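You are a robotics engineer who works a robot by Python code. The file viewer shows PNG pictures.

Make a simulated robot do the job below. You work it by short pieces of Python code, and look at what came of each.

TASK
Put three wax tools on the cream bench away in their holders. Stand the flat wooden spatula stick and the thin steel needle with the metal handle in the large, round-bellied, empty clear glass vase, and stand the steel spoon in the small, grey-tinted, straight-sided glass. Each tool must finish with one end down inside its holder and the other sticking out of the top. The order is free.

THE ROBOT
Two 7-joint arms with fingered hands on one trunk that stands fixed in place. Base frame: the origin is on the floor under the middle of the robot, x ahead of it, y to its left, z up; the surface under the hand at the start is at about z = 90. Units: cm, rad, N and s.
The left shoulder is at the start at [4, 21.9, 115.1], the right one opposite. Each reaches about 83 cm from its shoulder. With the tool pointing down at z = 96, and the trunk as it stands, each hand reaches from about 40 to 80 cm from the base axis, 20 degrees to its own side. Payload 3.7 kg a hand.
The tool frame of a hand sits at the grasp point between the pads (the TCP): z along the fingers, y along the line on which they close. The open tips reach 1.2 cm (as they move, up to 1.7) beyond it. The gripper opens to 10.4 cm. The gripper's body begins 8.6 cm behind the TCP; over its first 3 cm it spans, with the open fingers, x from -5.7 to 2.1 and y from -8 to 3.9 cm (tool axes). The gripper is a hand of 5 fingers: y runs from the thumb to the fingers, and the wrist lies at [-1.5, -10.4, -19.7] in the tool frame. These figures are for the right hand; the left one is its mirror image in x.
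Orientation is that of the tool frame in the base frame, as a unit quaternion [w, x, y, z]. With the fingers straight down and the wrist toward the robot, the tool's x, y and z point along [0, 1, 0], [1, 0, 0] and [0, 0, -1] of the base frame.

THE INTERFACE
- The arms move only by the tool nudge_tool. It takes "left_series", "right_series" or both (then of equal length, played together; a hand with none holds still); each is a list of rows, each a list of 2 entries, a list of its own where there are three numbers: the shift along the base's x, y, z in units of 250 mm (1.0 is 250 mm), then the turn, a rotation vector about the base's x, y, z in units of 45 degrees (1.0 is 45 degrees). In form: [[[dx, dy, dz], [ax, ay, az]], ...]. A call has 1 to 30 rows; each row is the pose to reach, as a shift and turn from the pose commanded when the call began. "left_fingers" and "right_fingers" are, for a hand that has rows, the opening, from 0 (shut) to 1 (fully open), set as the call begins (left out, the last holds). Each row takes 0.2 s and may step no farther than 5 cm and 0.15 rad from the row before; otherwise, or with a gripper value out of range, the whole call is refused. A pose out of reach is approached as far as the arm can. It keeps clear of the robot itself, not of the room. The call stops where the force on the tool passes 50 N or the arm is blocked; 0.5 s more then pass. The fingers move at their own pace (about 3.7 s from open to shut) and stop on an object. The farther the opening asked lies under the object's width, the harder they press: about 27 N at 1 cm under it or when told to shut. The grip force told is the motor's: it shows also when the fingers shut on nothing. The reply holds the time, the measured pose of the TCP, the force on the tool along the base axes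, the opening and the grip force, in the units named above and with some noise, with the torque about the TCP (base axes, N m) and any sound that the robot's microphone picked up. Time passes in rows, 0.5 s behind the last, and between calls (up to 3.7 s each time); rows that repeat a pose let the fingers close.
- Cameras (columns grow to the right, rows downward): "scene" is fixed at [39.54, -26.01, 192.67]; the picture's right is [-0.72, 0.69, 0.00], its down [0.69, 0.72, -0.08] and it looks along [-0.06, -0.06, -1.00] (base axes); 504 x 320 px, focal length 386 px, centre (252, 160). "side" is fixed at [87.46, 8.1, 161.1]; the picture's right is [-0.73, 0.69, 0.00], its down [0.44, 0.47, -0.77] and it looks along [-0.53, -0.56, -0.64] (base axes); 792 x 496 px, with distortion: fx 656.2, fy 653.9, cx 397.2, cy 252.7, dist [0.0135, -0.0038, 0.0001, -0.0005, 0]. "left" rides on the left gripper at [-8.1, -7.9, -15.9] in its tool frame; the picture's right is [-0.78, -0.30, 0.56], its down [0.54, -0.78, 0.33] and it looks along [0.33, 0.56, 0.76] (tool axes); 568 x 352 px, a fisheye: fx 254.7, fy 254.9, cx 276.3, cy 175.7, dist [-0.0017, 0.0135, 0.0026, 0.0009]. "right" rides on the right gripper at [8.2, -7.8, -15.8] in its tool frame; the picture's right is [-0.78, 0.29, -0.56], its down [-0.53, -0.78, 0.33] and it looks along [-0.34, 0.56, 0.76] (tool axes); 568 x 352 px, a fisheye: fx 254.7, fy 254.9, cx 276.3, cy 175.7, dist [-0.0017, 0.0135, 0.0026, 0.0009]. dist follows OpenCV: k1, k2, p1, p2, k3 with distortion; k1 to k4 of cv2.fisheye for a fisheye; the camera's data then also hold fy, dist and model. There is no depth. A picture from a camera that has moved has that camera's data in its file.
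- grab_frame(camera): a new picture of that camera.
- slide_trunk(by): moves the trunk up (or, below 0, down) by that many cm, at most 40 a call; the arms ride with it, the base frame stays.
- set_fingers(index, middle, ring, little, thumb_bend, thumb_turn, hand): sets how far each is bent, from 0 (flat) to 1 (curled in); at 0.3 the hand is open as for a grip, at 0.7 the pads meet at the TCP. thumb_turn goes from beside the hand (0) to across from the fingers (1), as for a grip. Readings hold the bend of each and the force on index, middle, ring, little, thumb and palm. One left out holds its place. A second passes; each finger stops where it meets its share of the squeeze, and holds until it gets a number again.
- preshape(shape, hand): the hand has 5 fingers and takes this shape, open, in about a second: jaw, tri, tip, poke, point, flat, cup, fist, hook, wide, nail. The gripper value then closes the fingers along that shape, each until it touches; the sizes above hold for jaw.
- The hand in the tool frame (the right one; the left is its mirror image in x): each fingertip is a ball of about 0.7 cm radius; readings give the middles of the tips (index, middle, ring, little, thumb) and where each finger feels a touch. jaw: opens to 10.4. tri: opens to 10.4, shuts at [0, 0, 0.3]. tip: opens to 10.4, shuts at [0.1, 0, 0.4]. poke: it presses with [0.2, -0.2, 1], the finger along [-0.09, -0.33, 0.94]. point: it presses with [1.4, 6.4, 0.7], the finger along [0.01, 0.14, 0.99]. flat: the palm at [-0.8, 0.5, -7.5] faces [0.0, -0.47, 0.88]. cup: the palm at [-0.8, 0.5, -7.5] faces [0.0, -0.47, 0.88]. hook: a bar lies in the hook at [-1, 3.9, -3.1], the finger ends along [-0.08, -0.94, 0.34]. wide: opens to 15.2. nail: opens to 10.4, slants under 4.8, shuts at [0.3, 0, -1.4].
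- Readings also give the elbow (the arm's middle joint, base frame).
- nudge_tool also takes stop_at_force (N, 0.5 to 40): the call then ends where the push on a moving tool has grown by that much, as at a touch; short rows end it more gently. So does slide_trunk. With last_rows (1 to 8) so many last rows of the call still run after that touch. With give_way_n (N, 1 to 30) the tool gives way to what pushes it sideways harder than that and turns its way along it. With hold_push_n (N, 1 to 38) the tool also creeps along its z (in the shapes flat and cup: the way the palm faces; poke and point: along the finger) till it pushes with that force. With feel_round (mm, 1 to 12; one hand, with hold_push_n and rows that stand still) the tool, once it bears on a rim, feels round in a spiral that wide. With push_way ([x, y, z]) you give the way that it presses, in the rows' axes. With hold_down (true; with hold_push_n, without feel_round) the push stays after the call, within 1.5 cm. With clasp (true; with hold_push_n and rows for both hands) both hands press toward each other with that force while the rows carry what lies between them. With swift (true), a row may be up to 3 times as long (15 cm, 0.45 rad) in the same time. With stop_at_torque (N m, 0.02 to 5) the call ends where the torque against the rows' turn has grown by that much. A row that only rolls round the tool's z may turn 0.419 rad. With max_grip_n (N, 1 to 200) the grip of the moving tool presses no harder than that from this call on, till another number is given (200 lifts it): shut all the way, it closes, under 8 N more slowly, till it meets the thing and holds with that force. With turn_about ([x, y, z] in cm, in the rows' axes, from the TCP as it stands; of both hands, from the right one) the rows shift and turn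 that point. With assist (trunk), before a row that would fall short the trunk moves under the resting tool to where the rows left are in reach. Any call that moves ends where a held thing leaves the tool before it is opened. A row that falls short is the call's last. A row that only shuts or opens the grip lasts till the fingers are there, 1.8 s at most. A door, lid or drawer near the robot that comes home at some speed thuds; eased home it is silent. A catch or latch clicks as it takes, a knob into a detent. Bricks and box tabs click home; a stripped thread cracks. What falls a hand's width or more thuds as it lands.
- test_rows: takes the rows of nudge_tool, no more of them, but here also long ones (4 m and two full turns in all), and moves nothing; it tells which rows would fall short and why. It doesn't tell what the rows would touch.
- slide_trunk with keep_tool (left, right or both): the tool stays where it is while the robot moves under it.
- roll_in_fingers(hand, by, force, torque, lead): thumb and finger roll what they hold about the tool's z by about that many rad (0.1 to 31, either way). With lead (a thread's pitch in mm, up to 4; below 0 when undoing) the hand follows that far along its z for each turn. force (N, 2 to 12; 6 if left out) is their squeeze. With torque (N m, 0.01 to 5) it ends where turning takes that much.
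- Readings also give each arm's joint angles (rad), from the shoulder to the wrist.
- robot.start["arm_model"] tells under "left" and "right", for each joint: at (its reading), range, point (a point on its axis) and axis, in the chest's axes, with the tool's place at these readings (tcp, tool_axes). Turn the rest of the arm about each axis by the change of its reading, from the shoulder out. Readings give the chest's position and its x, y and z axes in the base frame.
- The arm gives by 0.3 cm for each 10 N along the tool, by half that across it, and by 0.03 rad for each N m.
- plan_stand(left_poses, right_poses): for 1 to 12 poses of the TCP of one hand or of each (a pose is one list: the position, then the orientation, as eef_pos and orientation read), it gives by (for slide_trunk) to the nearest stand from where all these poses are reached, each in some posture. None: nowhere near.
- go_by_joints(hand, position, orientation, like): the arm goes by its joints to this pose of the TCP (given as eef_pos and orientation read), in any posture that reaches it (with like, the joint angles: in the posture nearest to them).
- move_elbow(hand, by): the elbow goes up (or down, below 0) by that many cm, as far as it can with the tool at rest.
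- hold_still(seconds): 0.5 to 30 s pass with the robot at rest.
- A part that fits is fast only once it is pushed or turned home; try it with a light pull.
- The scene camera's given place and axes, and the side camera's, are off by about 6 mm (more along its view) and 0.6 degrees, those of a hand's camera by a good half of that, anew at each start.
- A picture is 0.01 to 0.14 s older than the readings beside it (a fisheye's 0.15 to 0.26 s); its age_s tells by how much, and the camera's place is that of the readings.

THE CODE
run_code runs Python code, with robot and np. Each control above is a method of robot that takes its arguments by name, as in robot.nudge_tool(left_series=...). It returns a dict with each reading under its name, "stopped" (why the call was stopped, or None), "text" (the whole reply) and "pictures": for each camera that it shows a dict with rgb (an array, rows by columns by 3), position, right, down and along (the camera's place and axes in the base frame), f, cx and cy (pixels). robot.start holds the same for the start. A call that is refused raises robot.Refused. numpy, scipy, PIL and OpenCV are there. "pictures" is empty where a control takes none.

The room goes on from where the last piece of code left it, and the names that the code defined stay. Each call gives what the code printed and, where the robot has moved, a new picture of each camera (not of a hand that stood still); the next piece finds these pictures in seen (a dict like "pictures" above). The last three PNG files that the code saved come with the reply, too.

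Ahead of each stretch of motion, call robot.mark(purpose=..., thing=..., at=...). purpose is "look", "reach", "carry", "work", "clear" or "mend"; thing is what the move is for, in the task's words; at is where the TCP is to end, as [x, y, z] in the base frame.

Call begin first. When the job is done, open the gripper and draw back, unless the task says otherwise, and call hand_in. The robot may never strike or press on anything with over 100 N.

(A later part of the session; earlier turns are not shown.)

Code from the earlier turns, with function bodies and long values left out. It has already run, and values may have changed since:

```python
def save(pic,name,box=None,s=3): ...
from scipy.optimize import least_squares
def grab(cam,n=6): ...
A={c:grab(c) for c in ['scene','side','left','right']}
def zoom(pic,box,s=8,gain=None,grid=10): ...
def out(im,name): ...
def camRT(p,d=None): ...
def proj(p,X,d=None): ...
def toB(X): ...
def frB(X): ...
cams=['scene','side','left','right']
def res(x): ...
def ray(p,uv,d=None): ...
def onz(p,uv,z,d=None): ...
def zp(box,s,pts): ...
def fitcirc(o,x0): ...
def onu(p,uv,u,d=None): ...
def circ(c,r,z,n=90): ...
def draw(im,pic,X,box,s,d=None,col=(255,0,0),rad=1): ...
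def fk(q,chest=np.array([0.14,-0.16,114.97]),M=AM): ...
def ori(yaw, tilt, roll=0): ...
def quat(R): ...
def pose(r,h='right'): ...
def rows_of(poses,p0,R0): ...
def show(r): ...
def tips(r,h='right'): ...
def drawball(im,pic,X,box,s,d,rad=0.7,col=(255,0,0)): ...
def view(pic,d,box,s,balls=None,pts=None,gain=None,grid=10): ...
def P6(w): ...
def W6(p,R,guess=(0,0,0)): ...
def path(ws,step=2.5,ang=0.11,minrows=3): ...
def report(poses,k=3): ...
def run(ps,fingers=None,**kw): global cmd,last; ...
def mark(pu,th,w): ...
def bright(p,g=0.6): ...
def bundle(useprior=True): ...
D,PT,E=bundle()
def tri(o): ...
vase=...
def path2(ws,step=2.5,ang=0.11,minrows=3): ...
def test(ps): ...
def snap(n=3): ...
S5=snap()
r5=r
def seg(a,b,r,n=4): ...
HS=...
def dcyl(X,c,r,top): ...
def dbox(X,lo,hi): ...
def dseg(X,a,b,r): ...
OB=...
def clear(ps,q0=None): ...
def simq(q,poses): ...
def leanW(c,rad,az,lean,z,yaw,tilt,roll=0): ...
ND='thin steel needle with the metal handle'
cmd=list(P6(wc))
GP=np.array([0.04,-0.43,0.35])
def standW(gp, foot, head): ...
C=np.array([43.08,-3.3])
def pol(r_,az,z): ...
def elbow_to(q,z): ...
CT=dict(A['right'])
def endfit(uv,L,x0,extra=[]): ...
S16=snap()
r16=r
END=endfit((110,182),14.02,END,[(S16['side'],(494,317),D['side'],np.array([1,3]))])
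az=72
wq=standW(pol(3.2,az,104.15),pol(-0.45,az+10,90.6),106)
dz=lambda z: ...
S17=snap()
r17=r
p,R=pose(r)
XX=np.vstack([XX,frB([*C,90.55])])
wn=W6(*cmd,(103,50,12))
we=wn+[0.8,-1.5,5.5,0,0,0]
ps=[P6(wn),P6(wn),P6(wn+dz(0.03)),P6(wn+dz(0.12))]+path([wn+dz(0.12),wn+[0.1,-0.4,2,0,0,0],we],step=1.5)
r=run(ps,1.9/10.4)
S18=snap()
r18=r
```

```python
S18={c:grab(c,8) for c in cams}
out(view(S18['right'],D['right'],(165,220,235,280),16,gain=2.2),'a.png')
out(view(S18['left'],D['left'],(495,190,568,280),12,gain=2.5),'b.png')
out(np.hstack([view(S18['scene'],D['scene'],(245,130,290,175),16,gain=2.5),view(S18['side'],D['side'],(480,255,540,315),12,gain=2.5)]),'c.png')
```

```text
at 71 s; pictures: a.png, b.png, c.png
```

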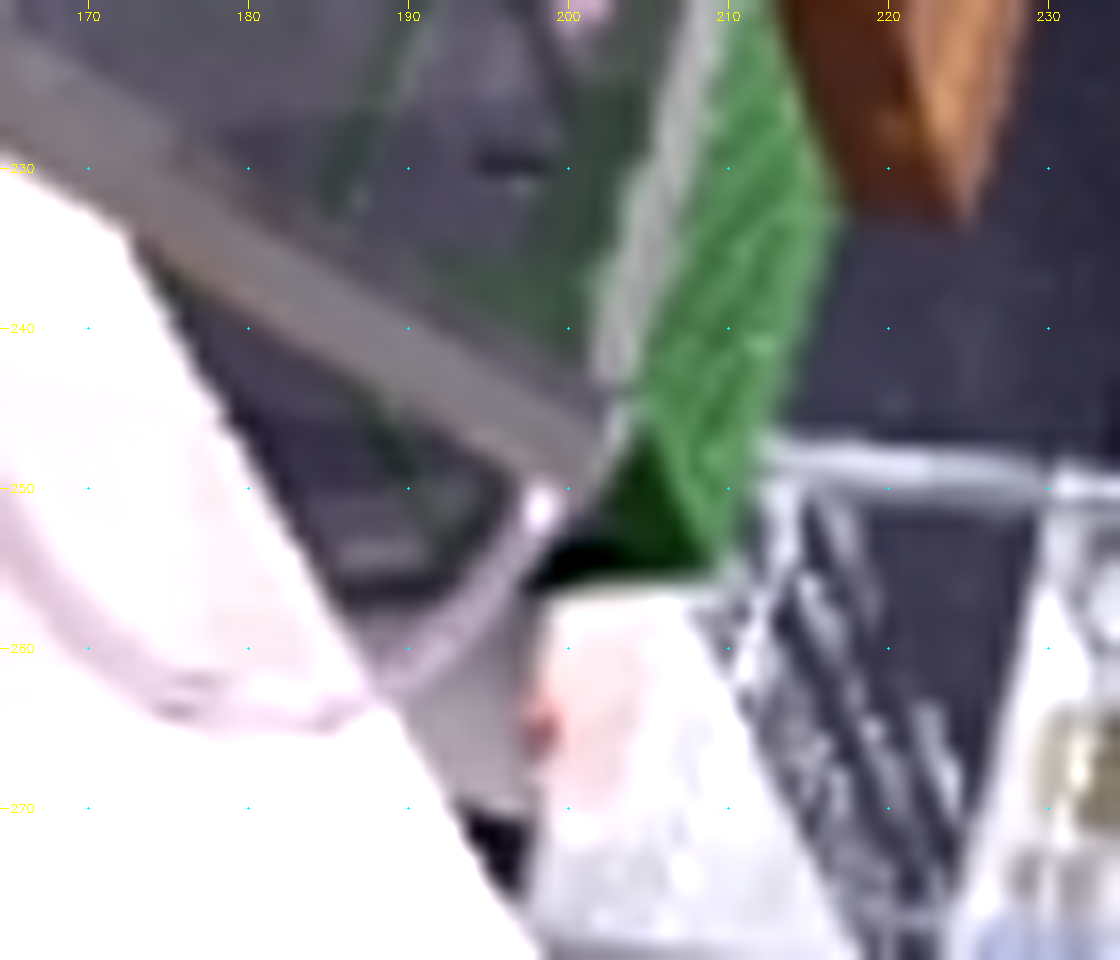

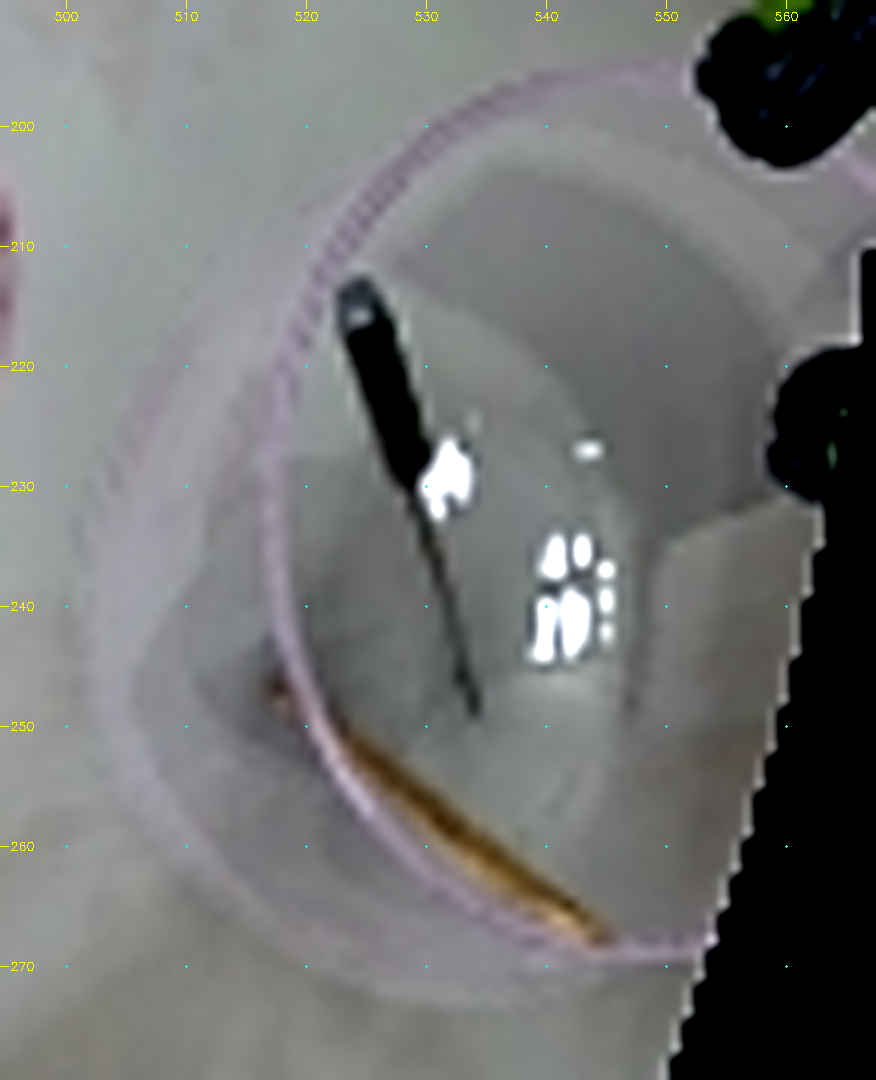

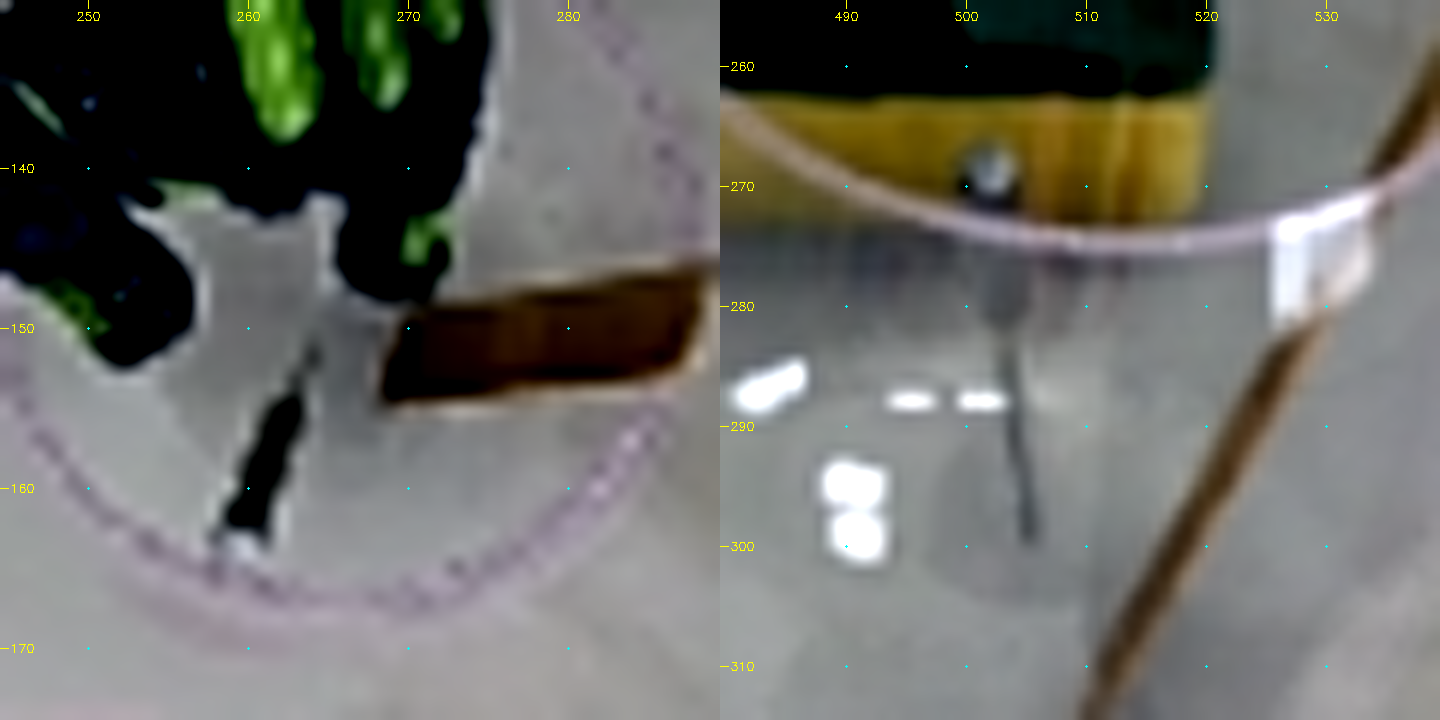

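```python
ntop=tri([(S18['scene'],(259.4,164),D['scene']),(S18['side'],(502,268.3),D['side'])])
ntop=tri([(S18['scene'],(259.4,164),D['scene']),(S18['side'],(502,268.3),D['side']),(S18['left'],(524.3,215),D['left']),(S18['right'],(202,248),D['right'])])
ntip=tri([(S18['side'],(505.5,300.5),D['side']),(S18['left'],(534.5,250),D['left']),(S18['right'],(82,165.5),D['right'])])
nj=tri([(S18['scene'],(262.5,154.2),D['scene']),(S18['side'],(503.2,280),D['side']),(S18['left'],(528.8,229.5),D['left']),(S18['right'],(156,220),D['right'])])
print(np.linalg.norm(ntop-ntip),np.linalg.norm(toB(ntop)[:2]-C),np.linalg.norm(toB(ntip)[:2]-C))
stop_=tri([(S18['scene'],(288,149),D['scene']),(S18['side'],(549.3,244.5),D['side']),(S18['right'],(230.5,174),D['right'])])
sfoot=tri([(S18['scene'],(269,151.7),D['scene']),(S18['side'],(509.5,314),D['side']),(S18['right'],(93.5,185),D['right'])])
rim=circ(vase,vase[3],vase[2],40)
out(np.hstack([view(S18['scene'],D['scene'],(235,120,295,180),12,None,rim,gain=2.5),view(S18['side'],D['side'],(465,215,555,305),8,None,rim)]),'c.png')
out(view(bright(S18['right']),D['right'],(50,110,260,290),5,None,np.vstack([rim,circ(vase,2.6,90.55,20)])),'a.png')
```

```text
tri [ 44.567   1.159 103.596] res [-0.1 -0.   0.1  0. ]
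  tri [ 44.719   1.345 103.669] res [-0.8  0.8 -0.9  0.5 -0.6 -1.4  0.5 -2. ]
  tri [42.024 -5.67  91.038] res [ 0.1  0.1 -1.1 -1.7  0.3 -1. ]
  tri [43.838 -1.05  99.455] res [-0.6  2.1 -0.6  0.2 -0.7 -2.3  0.4 -2.4]
14.697525951042506 4.925946205204997 2.594746382408677
  tri [ 38.186  -1.687 105.396] res [-0.5  1.8 -0.5 -0.   0.2 -0.9]
  tri [41.87  -2.892 90.872] res [-0.7  1.  -0.8  0.3  0.5 -0.9]
at 71 s; pictures: c.png, a.png
```

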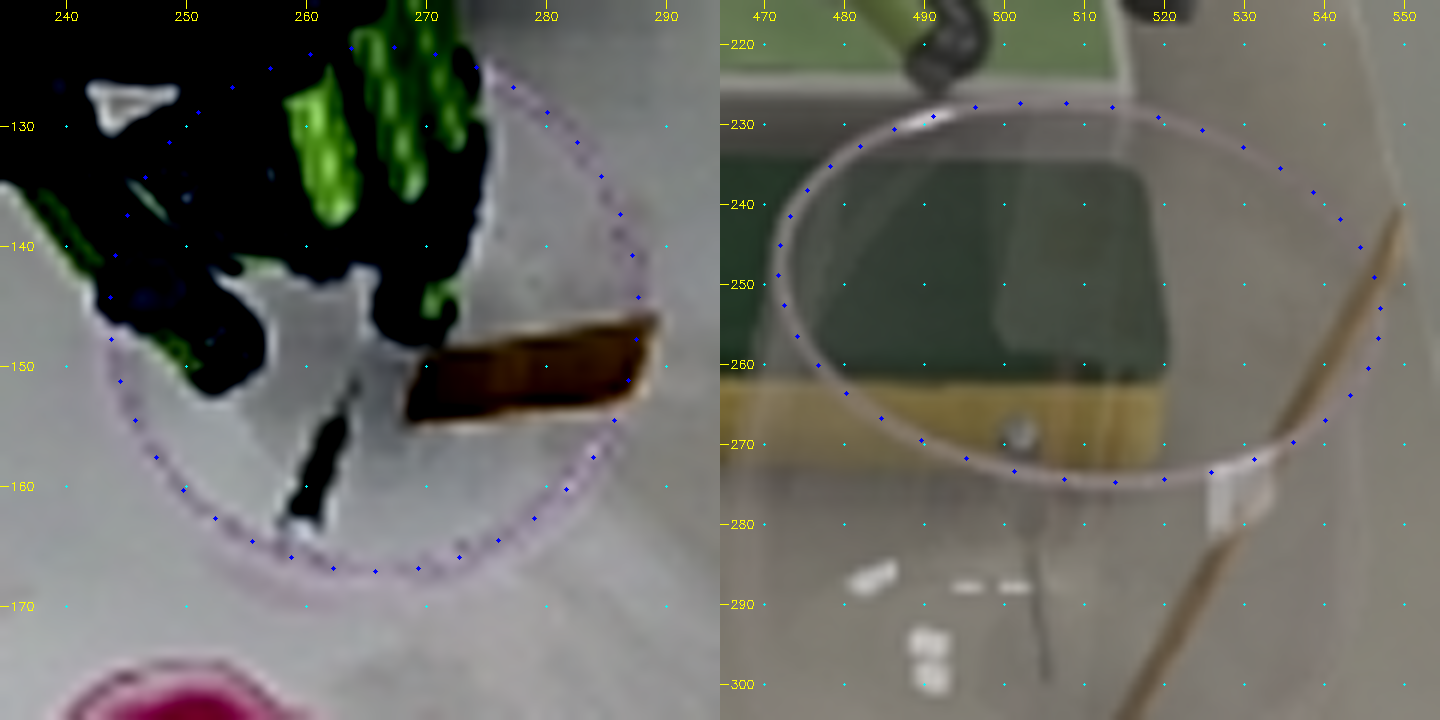

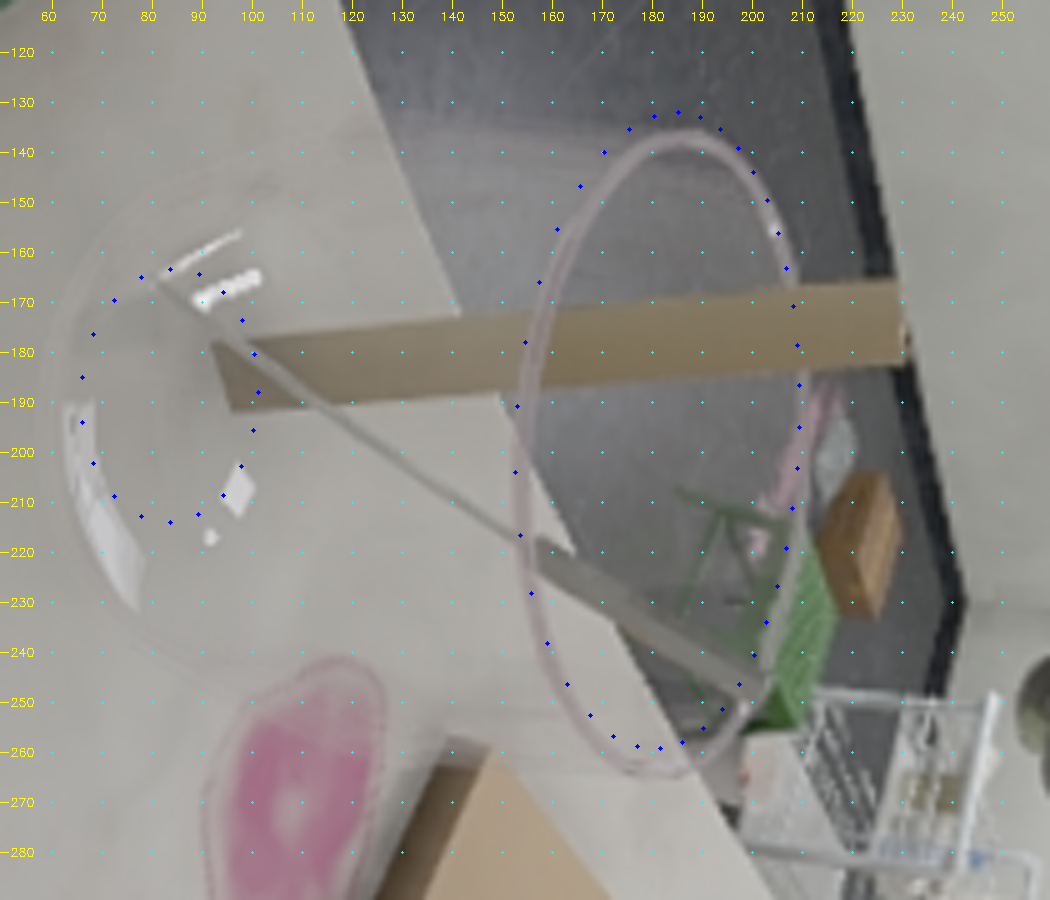

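```python
def handcam(r):
    p,R=pose(r); q=dict(CT); q['position']=p+R@CT['position']
    for k in ['right','down','along']: q[k]=R@CT[k]
    return q
def mixcam(r,S):
    q=handcam(r); q['position']=(q['position']+S['right']['position'])/2; q['rgb']=S['right']['rgb']; return q
def fitcirc2(o,x0):
    def f(x):
        X=circ(x,x[3],x[2],720); r_=[]
        for pic,d,l,s_ in o:
            uv=proj(pic,X,d); c=uv.mean(0)
            for u in l:
                i=np.argmin(np.linalg.norm(uv[:-1]-u,axis=1)); t=uv[i+1]-uv[i]; n=np.array([t[1],-t[0]])/np.linalg.norm(t); r_.append((u-uv[i])@n/s_)
        return np.array(r_)
    s=least_squares(f,x0); print(toB(s.x[:3]),s.x[3],np.round(s.fun,1)); return s.x
vase2=fitcirc2([(A['side'],D['side'],zp((440,175),6,[(194,440),(390,317),(646,470),(450,602),(250,355),(560,357),(600,552),(270,555)]),.5),
 (A['scene'],D['scene'],zp((235,120),12,[(108,350),(160,480),(290,562),(400,575),(520,537),(610,440),(645,290),(580,135),(500,78)]),.4),
 (mixcam(r17,S17),D['right'],zp((70,120),5,[(905,8),(803,400),(790,600),(850,755),(918,660),(968,400),(965,170)]),1.5),
 (mixcam(r16,S16),D['right'],zp((70,120),5,[(905,140),(860,400),(835,600),(855,712),(925,510),(980,120)]),1.5)],vase)
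HS['index']=seg((0.05,1.4,0.42),(0.1,2.15,-1.2),.72,3)+seg((0.1,2.15,-1.2),(0.5,3.1,-3.6),.88,3)+seg((0.5,3.1,-3.6),(1.1,2.8,-7.5),1.05,3)
HS['thumb']=seg((0,-1.45,0.3),(0.2,-2.1,-1),.72,2)+seg((0.3,-2.5,-1.9),(0.4,-3.4,-5.2),1.0,3)+seg((0.4,-3.4,-6),(0,-3.5,-9),1.8,3)
HS.pop('tips')
ims=[]
for rr,SS,c,box in [(r18,S18,'side',(440,130,550,240)),(r18,S18,'scene',(225,105,280,160)),(r5,S5,'side',(415,365,525,475))]:
    s_=550//(box[2]-box[0]); im=zoom(SS[c],box,s_,grid=200); p,R=pose(rr)
    for k in ['index','thumb','curl']:
        for c_,r_ in HS[k]: drawball(im,SS[c],p+R@c_,box,s_,D[c],r_)
    ims.append(im)
out(np.hstack(ims),'a.png')
```

```text
[ 43.08   -3.215 103.13 ] 5.198393210339199 [ 1.4  0.5  0.1  0.6  1.6 -0.5  2.2  0.4  0.1 -0.8  0.6  0.3 -0.5 -0.5 -1.4 -1.6 -0.4  2.3  0.6 -2.8 -2.5  1.1 -0.7 -0.8  1.2  1.3 -0.3 -1.9 -0.1
 -0.3]
at 71 s; pictures: a.png
```

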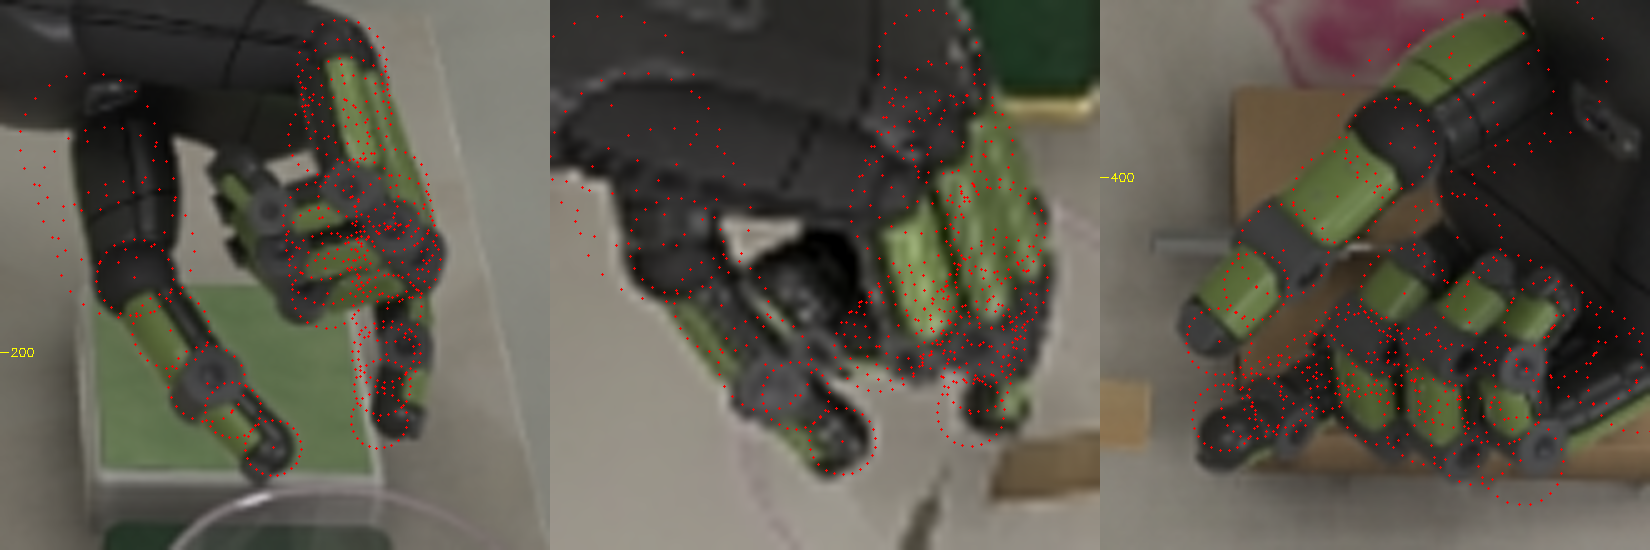

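```python
C=np.array([43.08,-3.22])
OB['vase']=lambda X:np.hypot(np.hypot(X[0]-C[0],X[1]-C[1])-5.18-0.1*np.clip(103-X[2],0,4),max(X[2]-103.13,0))-0.15
OB['spat']=lambda X:min(dseg(X,np.array([41.85,-3.0,90.6])+k*np.array([.26,.8,0]),np.array([38.05,-1.75,105.1])+k*np.array([.26,.8,0]),.1) for k in (-1,0,1))
NT=np.array([44.6,1.2,103.6]); NF=np.array([42.0,-5.75,90.65]); nd=(NF-NT)/np.linalg.norm(NF-NT)
G=NT+2.7*nd; print(G,np.linalg.norm(NF-NT))
sv=np.array([0.89,-0.08,0.45]); sv/=np.linalg.norm(sv)
w0=W6(*cmd,(103,50,12))
for head in [72,82,92]:
    GP=np.array([0.04,-0.22,0.37]); END=GP+12.3*sv
    wg=standW(G,NF,head)
    GP=np.array([0.04,-0.43,0.37]); END=GP+12.3*sv
    wf=standW(pol(3.75,70,102.85),pol(2.25,70,90.6),head)
    print(head,wg,wf)
    wa=wg+np.r_[-toB(P6(wg)[1][:,2])*3.0,0,0,0]
    ps=path([w0,wa,wg],step=1.0); q=clear(ps); clear(path([wg,wf]),q)
    print('needle',min((round(dseg(toB(p+R@c),NT,NF,.35)-r_,2),k,i) for i,(p,R) in enumerate(ps) for k,l in HS.items() for c,r_ in l),
      min((round(dseg(toB(p+R@c),NT,NF,.35)-r_,2),i) for i,(p,R) in enumerate(ps) for c,r_ in HS['curl']))
```

```text
[ 44.13   -0.057 101.257] 14.925314067047289
72 [ 43.936   0.046 101.276  67.706  33.275   4.265] [ 43.97    0.474 102.895  69.143  56.175   4.516]
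{'spat': (0.7, 'index', 10), 'vase': (0.7, 'index', 10)}
 qmin [-0.378  1.017  0.298  1.78   2.    -1.874 -2.201] qmax [ 0.028  1.168  0.692  2.146  2.459 -1.509 -1.749] elbow end [ 34.65  -35.538 107.991]
{'vase': (0.1, 'index', 5), 'spat': (0.6, 'index', 5), 'green': (5.4, 'elbow', 3), 'bench': (4.6, 'elbow', 5)}
 qmin [-0.407  0.731  0.581  2.127  1.997 -1.515 -2.12 ] qmax [-0.359  1.004  0.737  2.155  2.028 -1.51  -1.82 ] elbow end [ 27.927 -34.238 101.564]
needle (np.float64(0.16), 'thumb', 10) (np.float64(1.48), 10)
82 [ 43.924   0.011 101.298  77.69   33.596   9.943] [ 43.948   0.403 102.904  79.149  56.263   5.735]
{'spat': (1.5, 'index', 10), 'vase': (0.5, 'thumb', 10)}
 qmin [-0.267  1.095  0.265  1.763  2.154 -1.888 -2.208] qmax [ 0.056  1.172  0.523  1.973  2.468 -1.602 -1.915] elbow end [ 36.989 -34.482 109.254]
{'vase': (0.3, 'thumb', 5), 'spat': (1.2, 'index', 5), 'green': (4.4, 'elbow', 5)}
 qmin [-0.336  0.826  0.423  1.972  2.132 -1.61  -2.229] qmax [-0.244  1.076  0.64   2.029  2.149 -1.602 -1.976] elbow end [ 30.984 -34.038 103.036]
needle (np.float64(0.16), 'thumb', 10) (np.float64(1.48), 10)
92 [ 43.92   -0.027 101.319  87.689  34.895  15.351] [ 43.938   0.329 102.913  89.17   56.564   6.919]
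{'spat': (2.2, 'index', 10), 'vase': (-0.3, 'thumb', 10)}
 qmin [-0.082  1.148  0.147  1.748  2.276 -1.9   -2.216] qmax [ 0.081  1.195  0.273  1.81   2.476 -1.717 -2.07 ] elbow end [ 39.357 -32.806 110.224]
{'vase': (-0.2, 'thumb', 0), 'spat': (2.0, 'index', 5), 'green': (4.9, 'elbow', 5)}
 qmin [-0.259  0.941  0.19   1.822  2.243 -1.708 -2.352] qmax [-0.065  1.138  0.501  1.905  2.274 -1.685 -2.118] elbow end [ 34.139 -33.869 105.268]
needle (np.float64(0.16), 'thumb', 10) (np.float64(1.49), 10)
at 71 s; pictures: none, as the robot has not moved
```

```python
head=78
GP=np.array([0.04,-0.15,0.37]); END=GP+12.3*sv
wg=standW(G,NF,head)
wa=wg+np.r_[-toB(P6(wg)[1][:,2])*2.2,0,0,0]
mark('mend',ND,wg)
ps=path([w0,wa+[-0.1,-0.6,2,5,3,1],wa],step=1.3,ang=0.09); clear(ps)
r=run(ps,1.4/10.4)
S19=snap(); S19['left']=grab('left',3); r19=r; XX=frB([NT,G,NF])
out(view(bright(mixcam(r,S19)),D['right'],(90,130,340,320),5,tips(r)[[0,4]],XX),'a.png')
out(np.hstack([view(S19['scene'],D['scene'],(235,120,295,180),12,tips(r)[[0,4]],XX),view(S19['side'],D['side'],(465,215,555,305),8,tips(r)[[0,4]],XX)]),'c.png')
```

```text
{'spat': (2.0, 'index', 8), 'vase': (1.4, 'thumb', 8)}
 qmin [-0.304  1.068  0.266  1.762  2.13  -1.891 -2.212] qmax [ 0.058  1.17   0.581  2.036  2.473 -1.62  -1.862] elbow end [ 35.741 -35.24  108.811]
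W [ 44.046  -1.434 103.124  73.801  33.145   7.832] target [ 43.891  -1.224 103.101  73.696  33.348   7.69 ]
stopped None B [ 44.035  -1.63  103.45 ] z [ 0.043  0.557 -0.829] y [-0.951  0.276  0.136]
time_s: 72.9
right_eef_pos: [30.67, -31.64, 103.45]
right_orientation: [0.258, -0.229, 0.929, 0.137]
right_force: [-0.4, -0.3, 0.6]
right_ft_torque: [-0.01, 0.03, -0.01]
right_opening: 1.4
right_grasp_force: 0.0
right_shape: tip
right_bend: [0.65, 0.93, 0.95, 0.96, 0.65, 1.0]
right_finger forces: [0.1, 0.0, 0.0, 0.2, 0.0, 0.1]
right_fingertips: [[0.05, 1.29, 0.26], [-0.94, -0.38, -4.72], [-2.52, -0.71, -5.47], [-3.62, -0.82, -6.3], [0.03, -1.43, 0.27]]
right_joint angles: [-0.302, 1.072, 0.56, 2.04, 2.133, -1.62, -1.855]
right_elbow: [1.44, -50.39, 109.0]
right joints allow a turn about the tool's z of: [1.745, -1.92]
trunk travel left (down, up): [-46.8, 0.3]
chest position: [0.11, -0.31, 123.03]
at 73 s; pictures: scene, right, side, a.png, c.png
```

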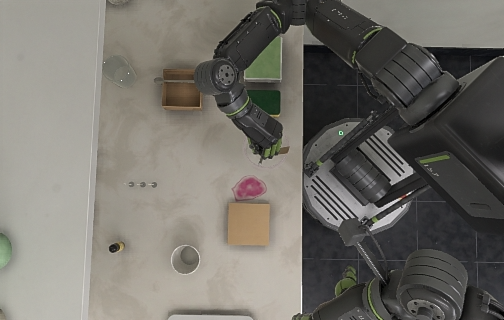

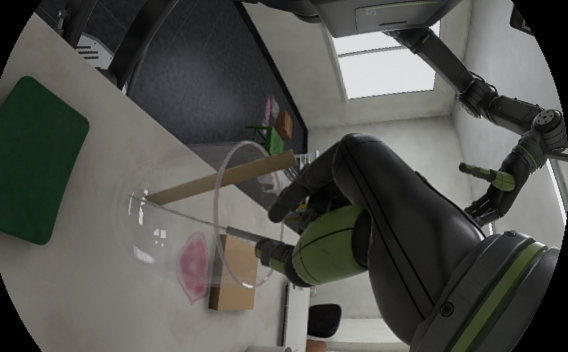

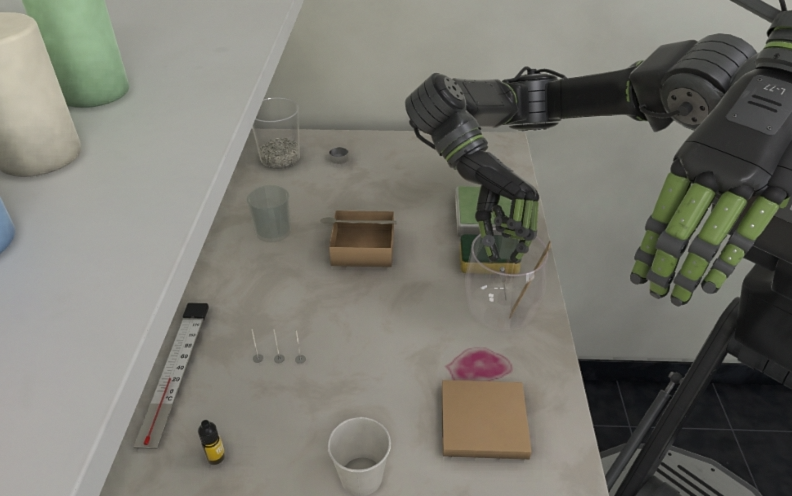

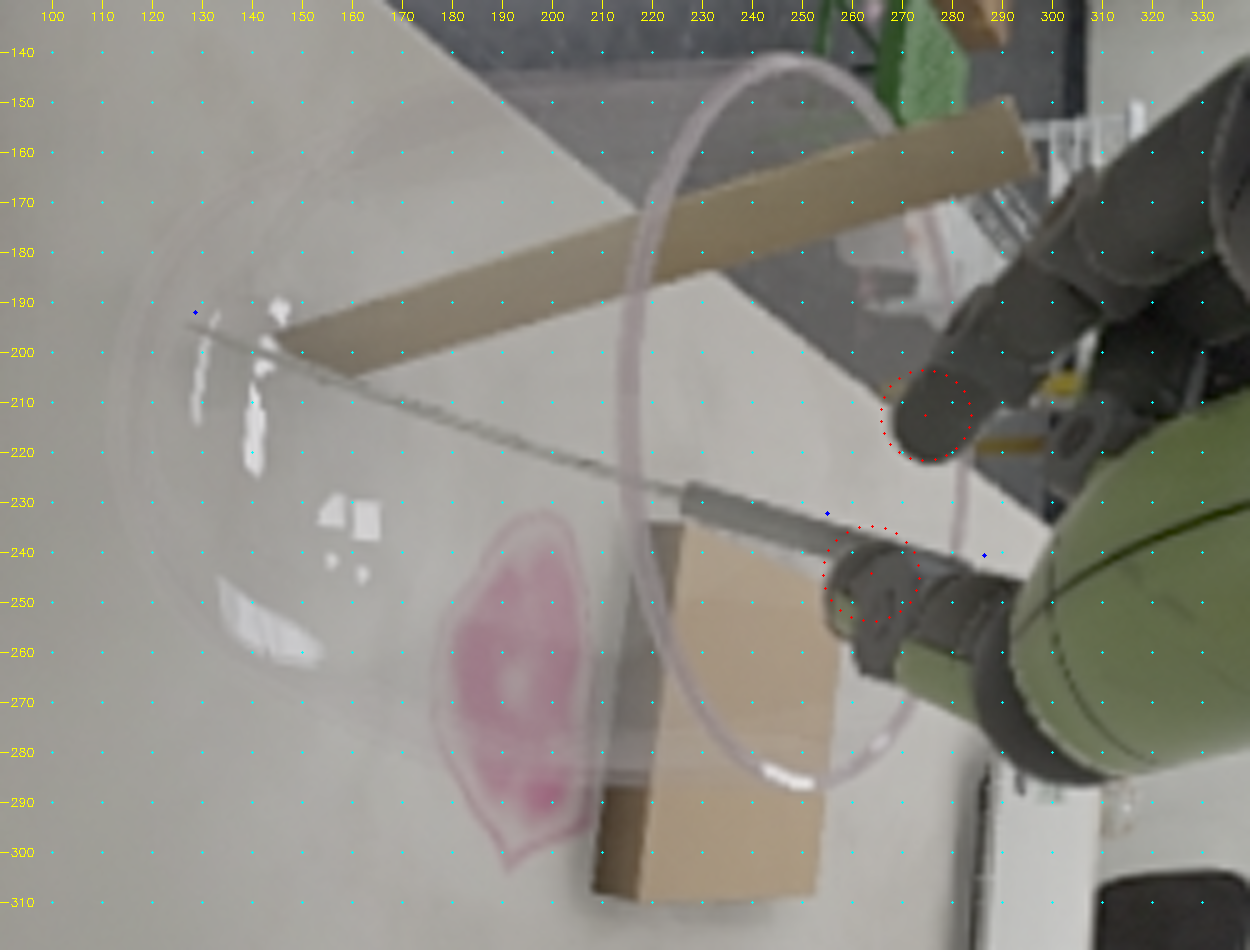

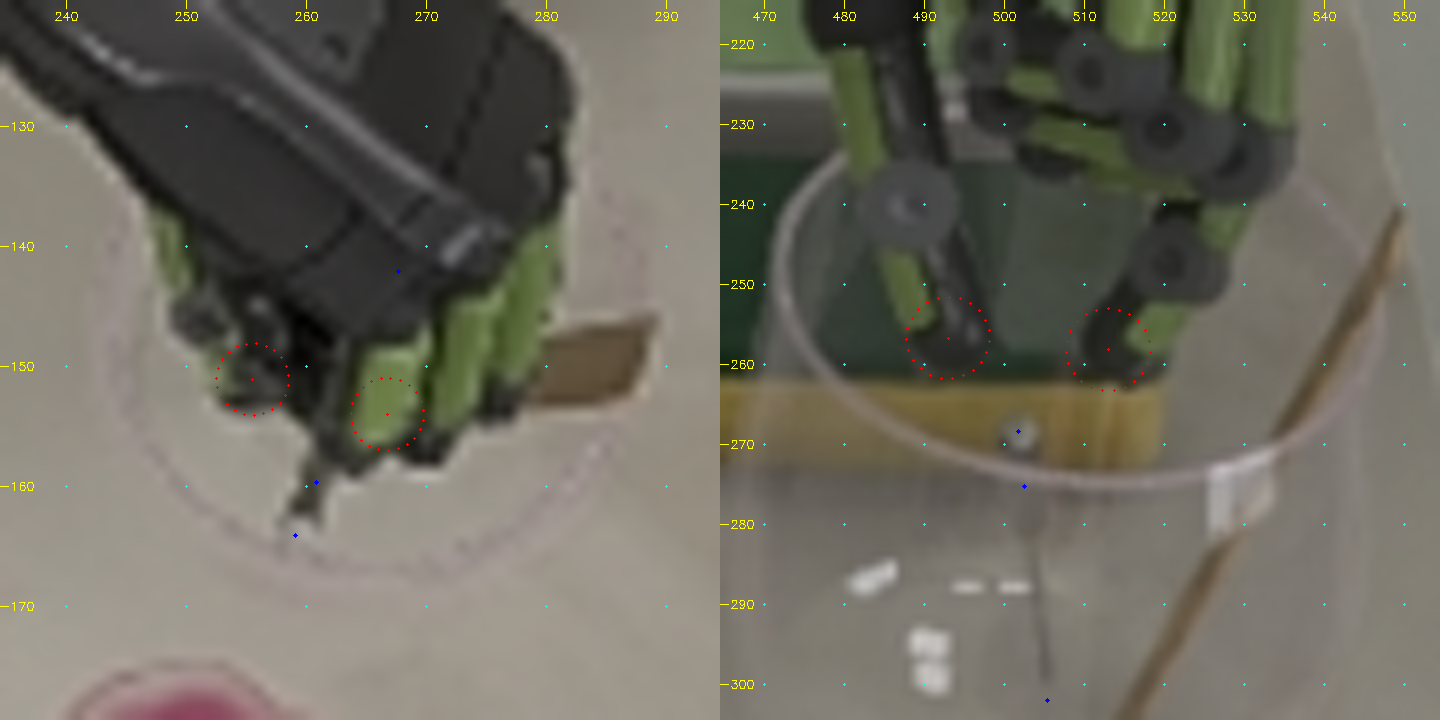

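```python
cmd[0]=cmd[0]+frB((0.05,-0.22,0.03))
r=run(path([W6(*cmd,(74,33,8)),wg],step=0.6),stop_at_force=2.5)
S20=snap(); S20['left']=grab('left',3); r20=r
out(view(bright(mixcam(r,S20)),D['right'],(200,170,330,300),8,tips(r)[[0,4]],XX),'a.png')
out(np.hstack([view(S20['left'],D['left'],(496,195,568,267),10,tips(r)[[0,4]],XX),view(S20['side'],D['side'],(465,215,555,305),8,tips(r)[[0,4]],XX)]),'c.png')
```

```text
W [ 43.923   0.154 101.324  73.866  33.21    7.936] target [ 43.995   0.006 101.28   73.696  33.348   7.69 ]
stopped None B [ 43.914  -0.043 101.65 ] z [ 0.041  0.558 -0.829] y [-0.951  0.275  0.138]
time_s: 74.5
right_eef_pos: [31.68, -30.41, 101.65]
right_orientation: [0.258, -0.229, 0.928, 0.138]
right_force: [0.2, 0.0, 0.0]
right_ft_torque: [-0.02, -0.01, -0.05]
right_opening: 1.4
right_grasp_force: 0.1
right_shape: tip
right_bend: [0.65, 0.93, 0.95, 0.96, 0.65, 1.0]
right_finger forces: [0.0, 0.1, 0.0, 0.1, 0.1, 0.0]
right_fingertips: [[0.05, 1.29, 0.26], [-0.94, -0.38, -4.72], [-2.52, -0.71, -5.47], [-3.62, -0.82, -6.3], [0.03, -1.43, 0.27]]
right_joint angles: [-0.265, 1.073, 0.454, 2.032, 2.094, -1.562, -1.881]
right_elbow: [2.13, -50.26, 108.79]
right joints allow a turn about the tool's z of: [1.92, -1.92]
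trunk travel left (down, up): [-46.8, 0.3]
chest position: [0.09, -0.32, 123.03]
at 74 s; pictures: scene, right, side, a.png, c.png
```

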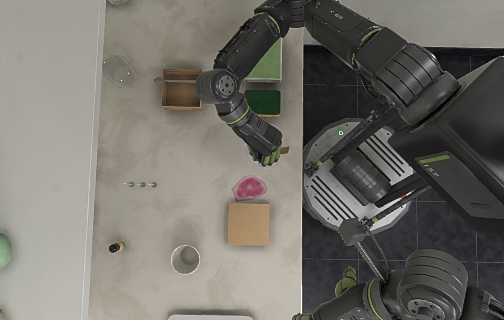

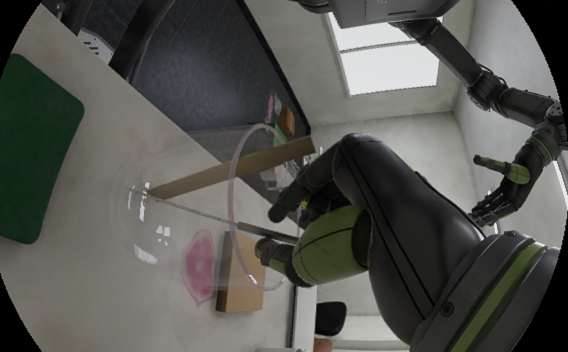

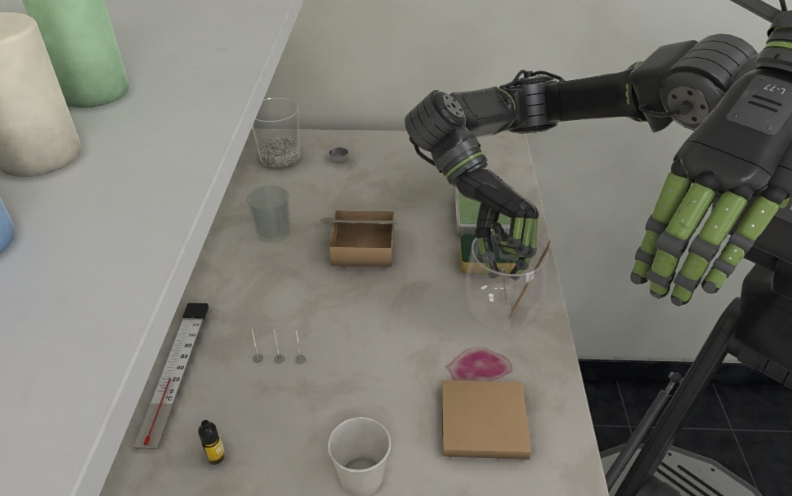

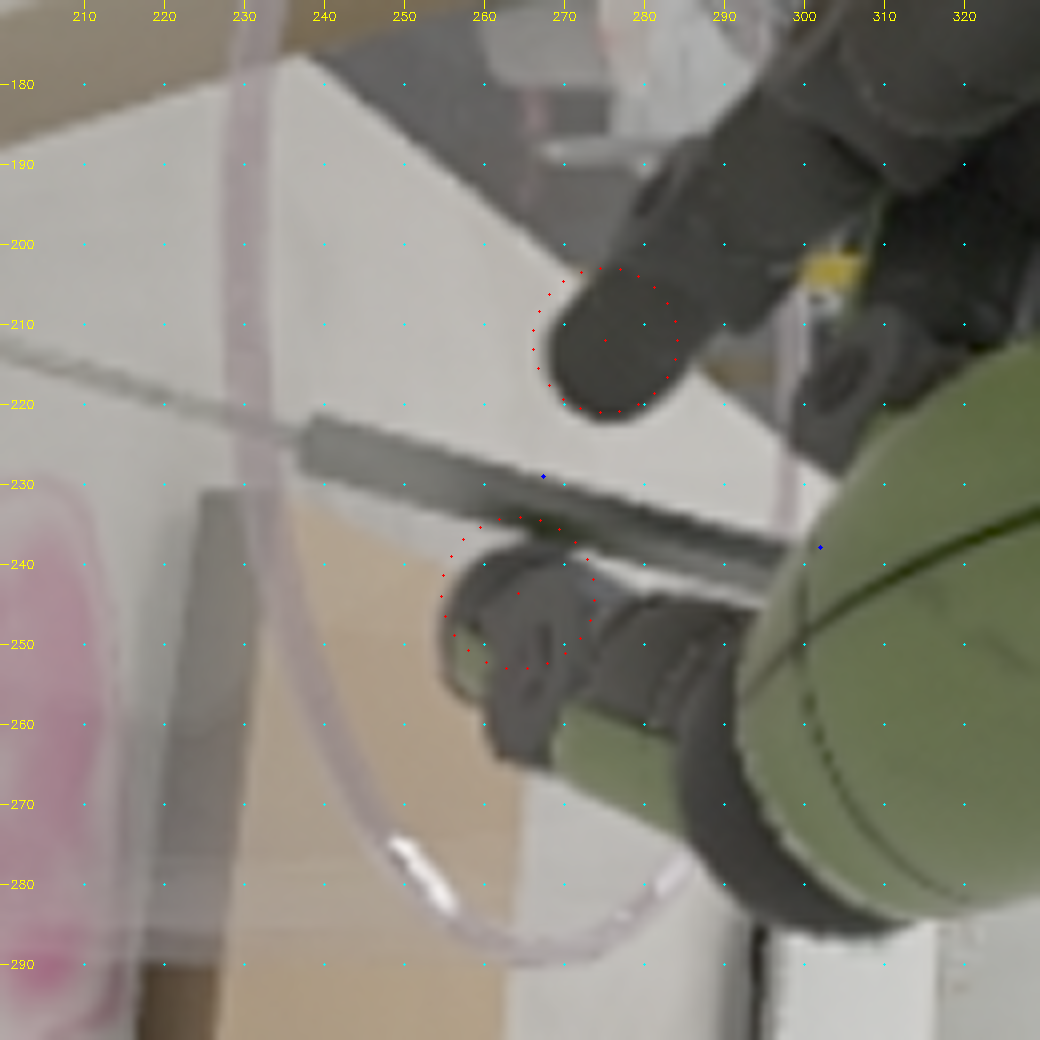

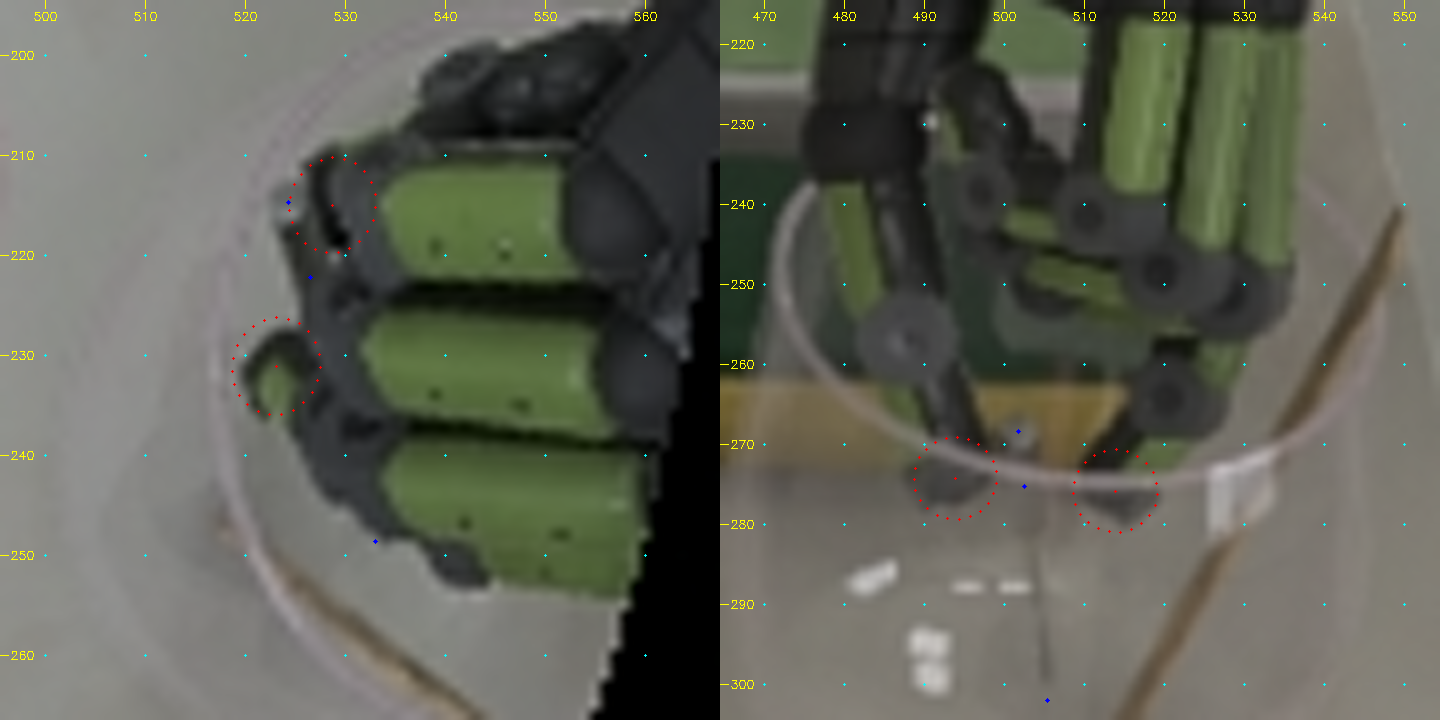

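```python
r=run([P6(wg)]*3,0.0,max_grip_n=6)
S21=snap(); r21=r
GP=np.array([0.04,-0.4,0.37]); END=GP+12.3*sv; p,R=pose(r); XX=np.array([p+R@GP,p+R@END])
out(view(bright(mixcam(r,S21)),D['right'],(90,110,340,300),5,tips(r)[[0,4]],XX),'a.png')
out(view(S21['side'],D['side'],(455,215,565,335),8,tips(r)[[0,4]],XX),'c.png')
```

```text
W [ 43.938   0.139 101.354  73.937  33.284   7.767] target [ 43.995   0.006 101.28   73.696  33.348   7.69 ]
stopped None B [ 43.928  -0.057 101.68 ] z [ 0.043  0.559 -0.828] y [-0.952  0.274  0.135]
time_s: 76.2
right_eef_pos: [31.68, -30.43, 101.68]
right_orientation: [0.259, -0.23, 0.928, 0.137]
right_force: [-0.3, -0.4, -0.1]
right_mean force: [-0.18, -0.04, 0.22]
right_ft_torque: [-0.01, -0.01, -0.01]
right_opening: 0.0
right_grasp_force: 6.3
right_shape: tip
right_bend: [0.67, 0.98, 1.0, 1.0, 0.7, 1.0]
right_finger forces: [7.3, 0.0, 0.0, 0.0, 7.3, 0.0]
right_fingertips: [[0.08, 0.91, 0.47], [-0.88, -0.4, -5.52], [-2.56, -0.63, -6.28], [-3.64, -0.72, -6.75], [0.0, -0.85, 0.35]]
right_touch: [[0.13, 0.43, 0.36], -, -, -, [-0.04, -0.19, 0.47]]
right_joint angles: [-0.265, 1.073, 0.456, 2.032, 2.094, -1.564, -1.881]
right_elbow: [2.13, -50.26, 108.79]
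right joints allow a turn about the tool's z of: [1.92, -1.92]
trunk travel left (down, up): [-46.8, 0.3]
chest position: [0.09, -0.31, 123.03]
at 76 s; pictures: scene, right, side, a.png, c.png
```

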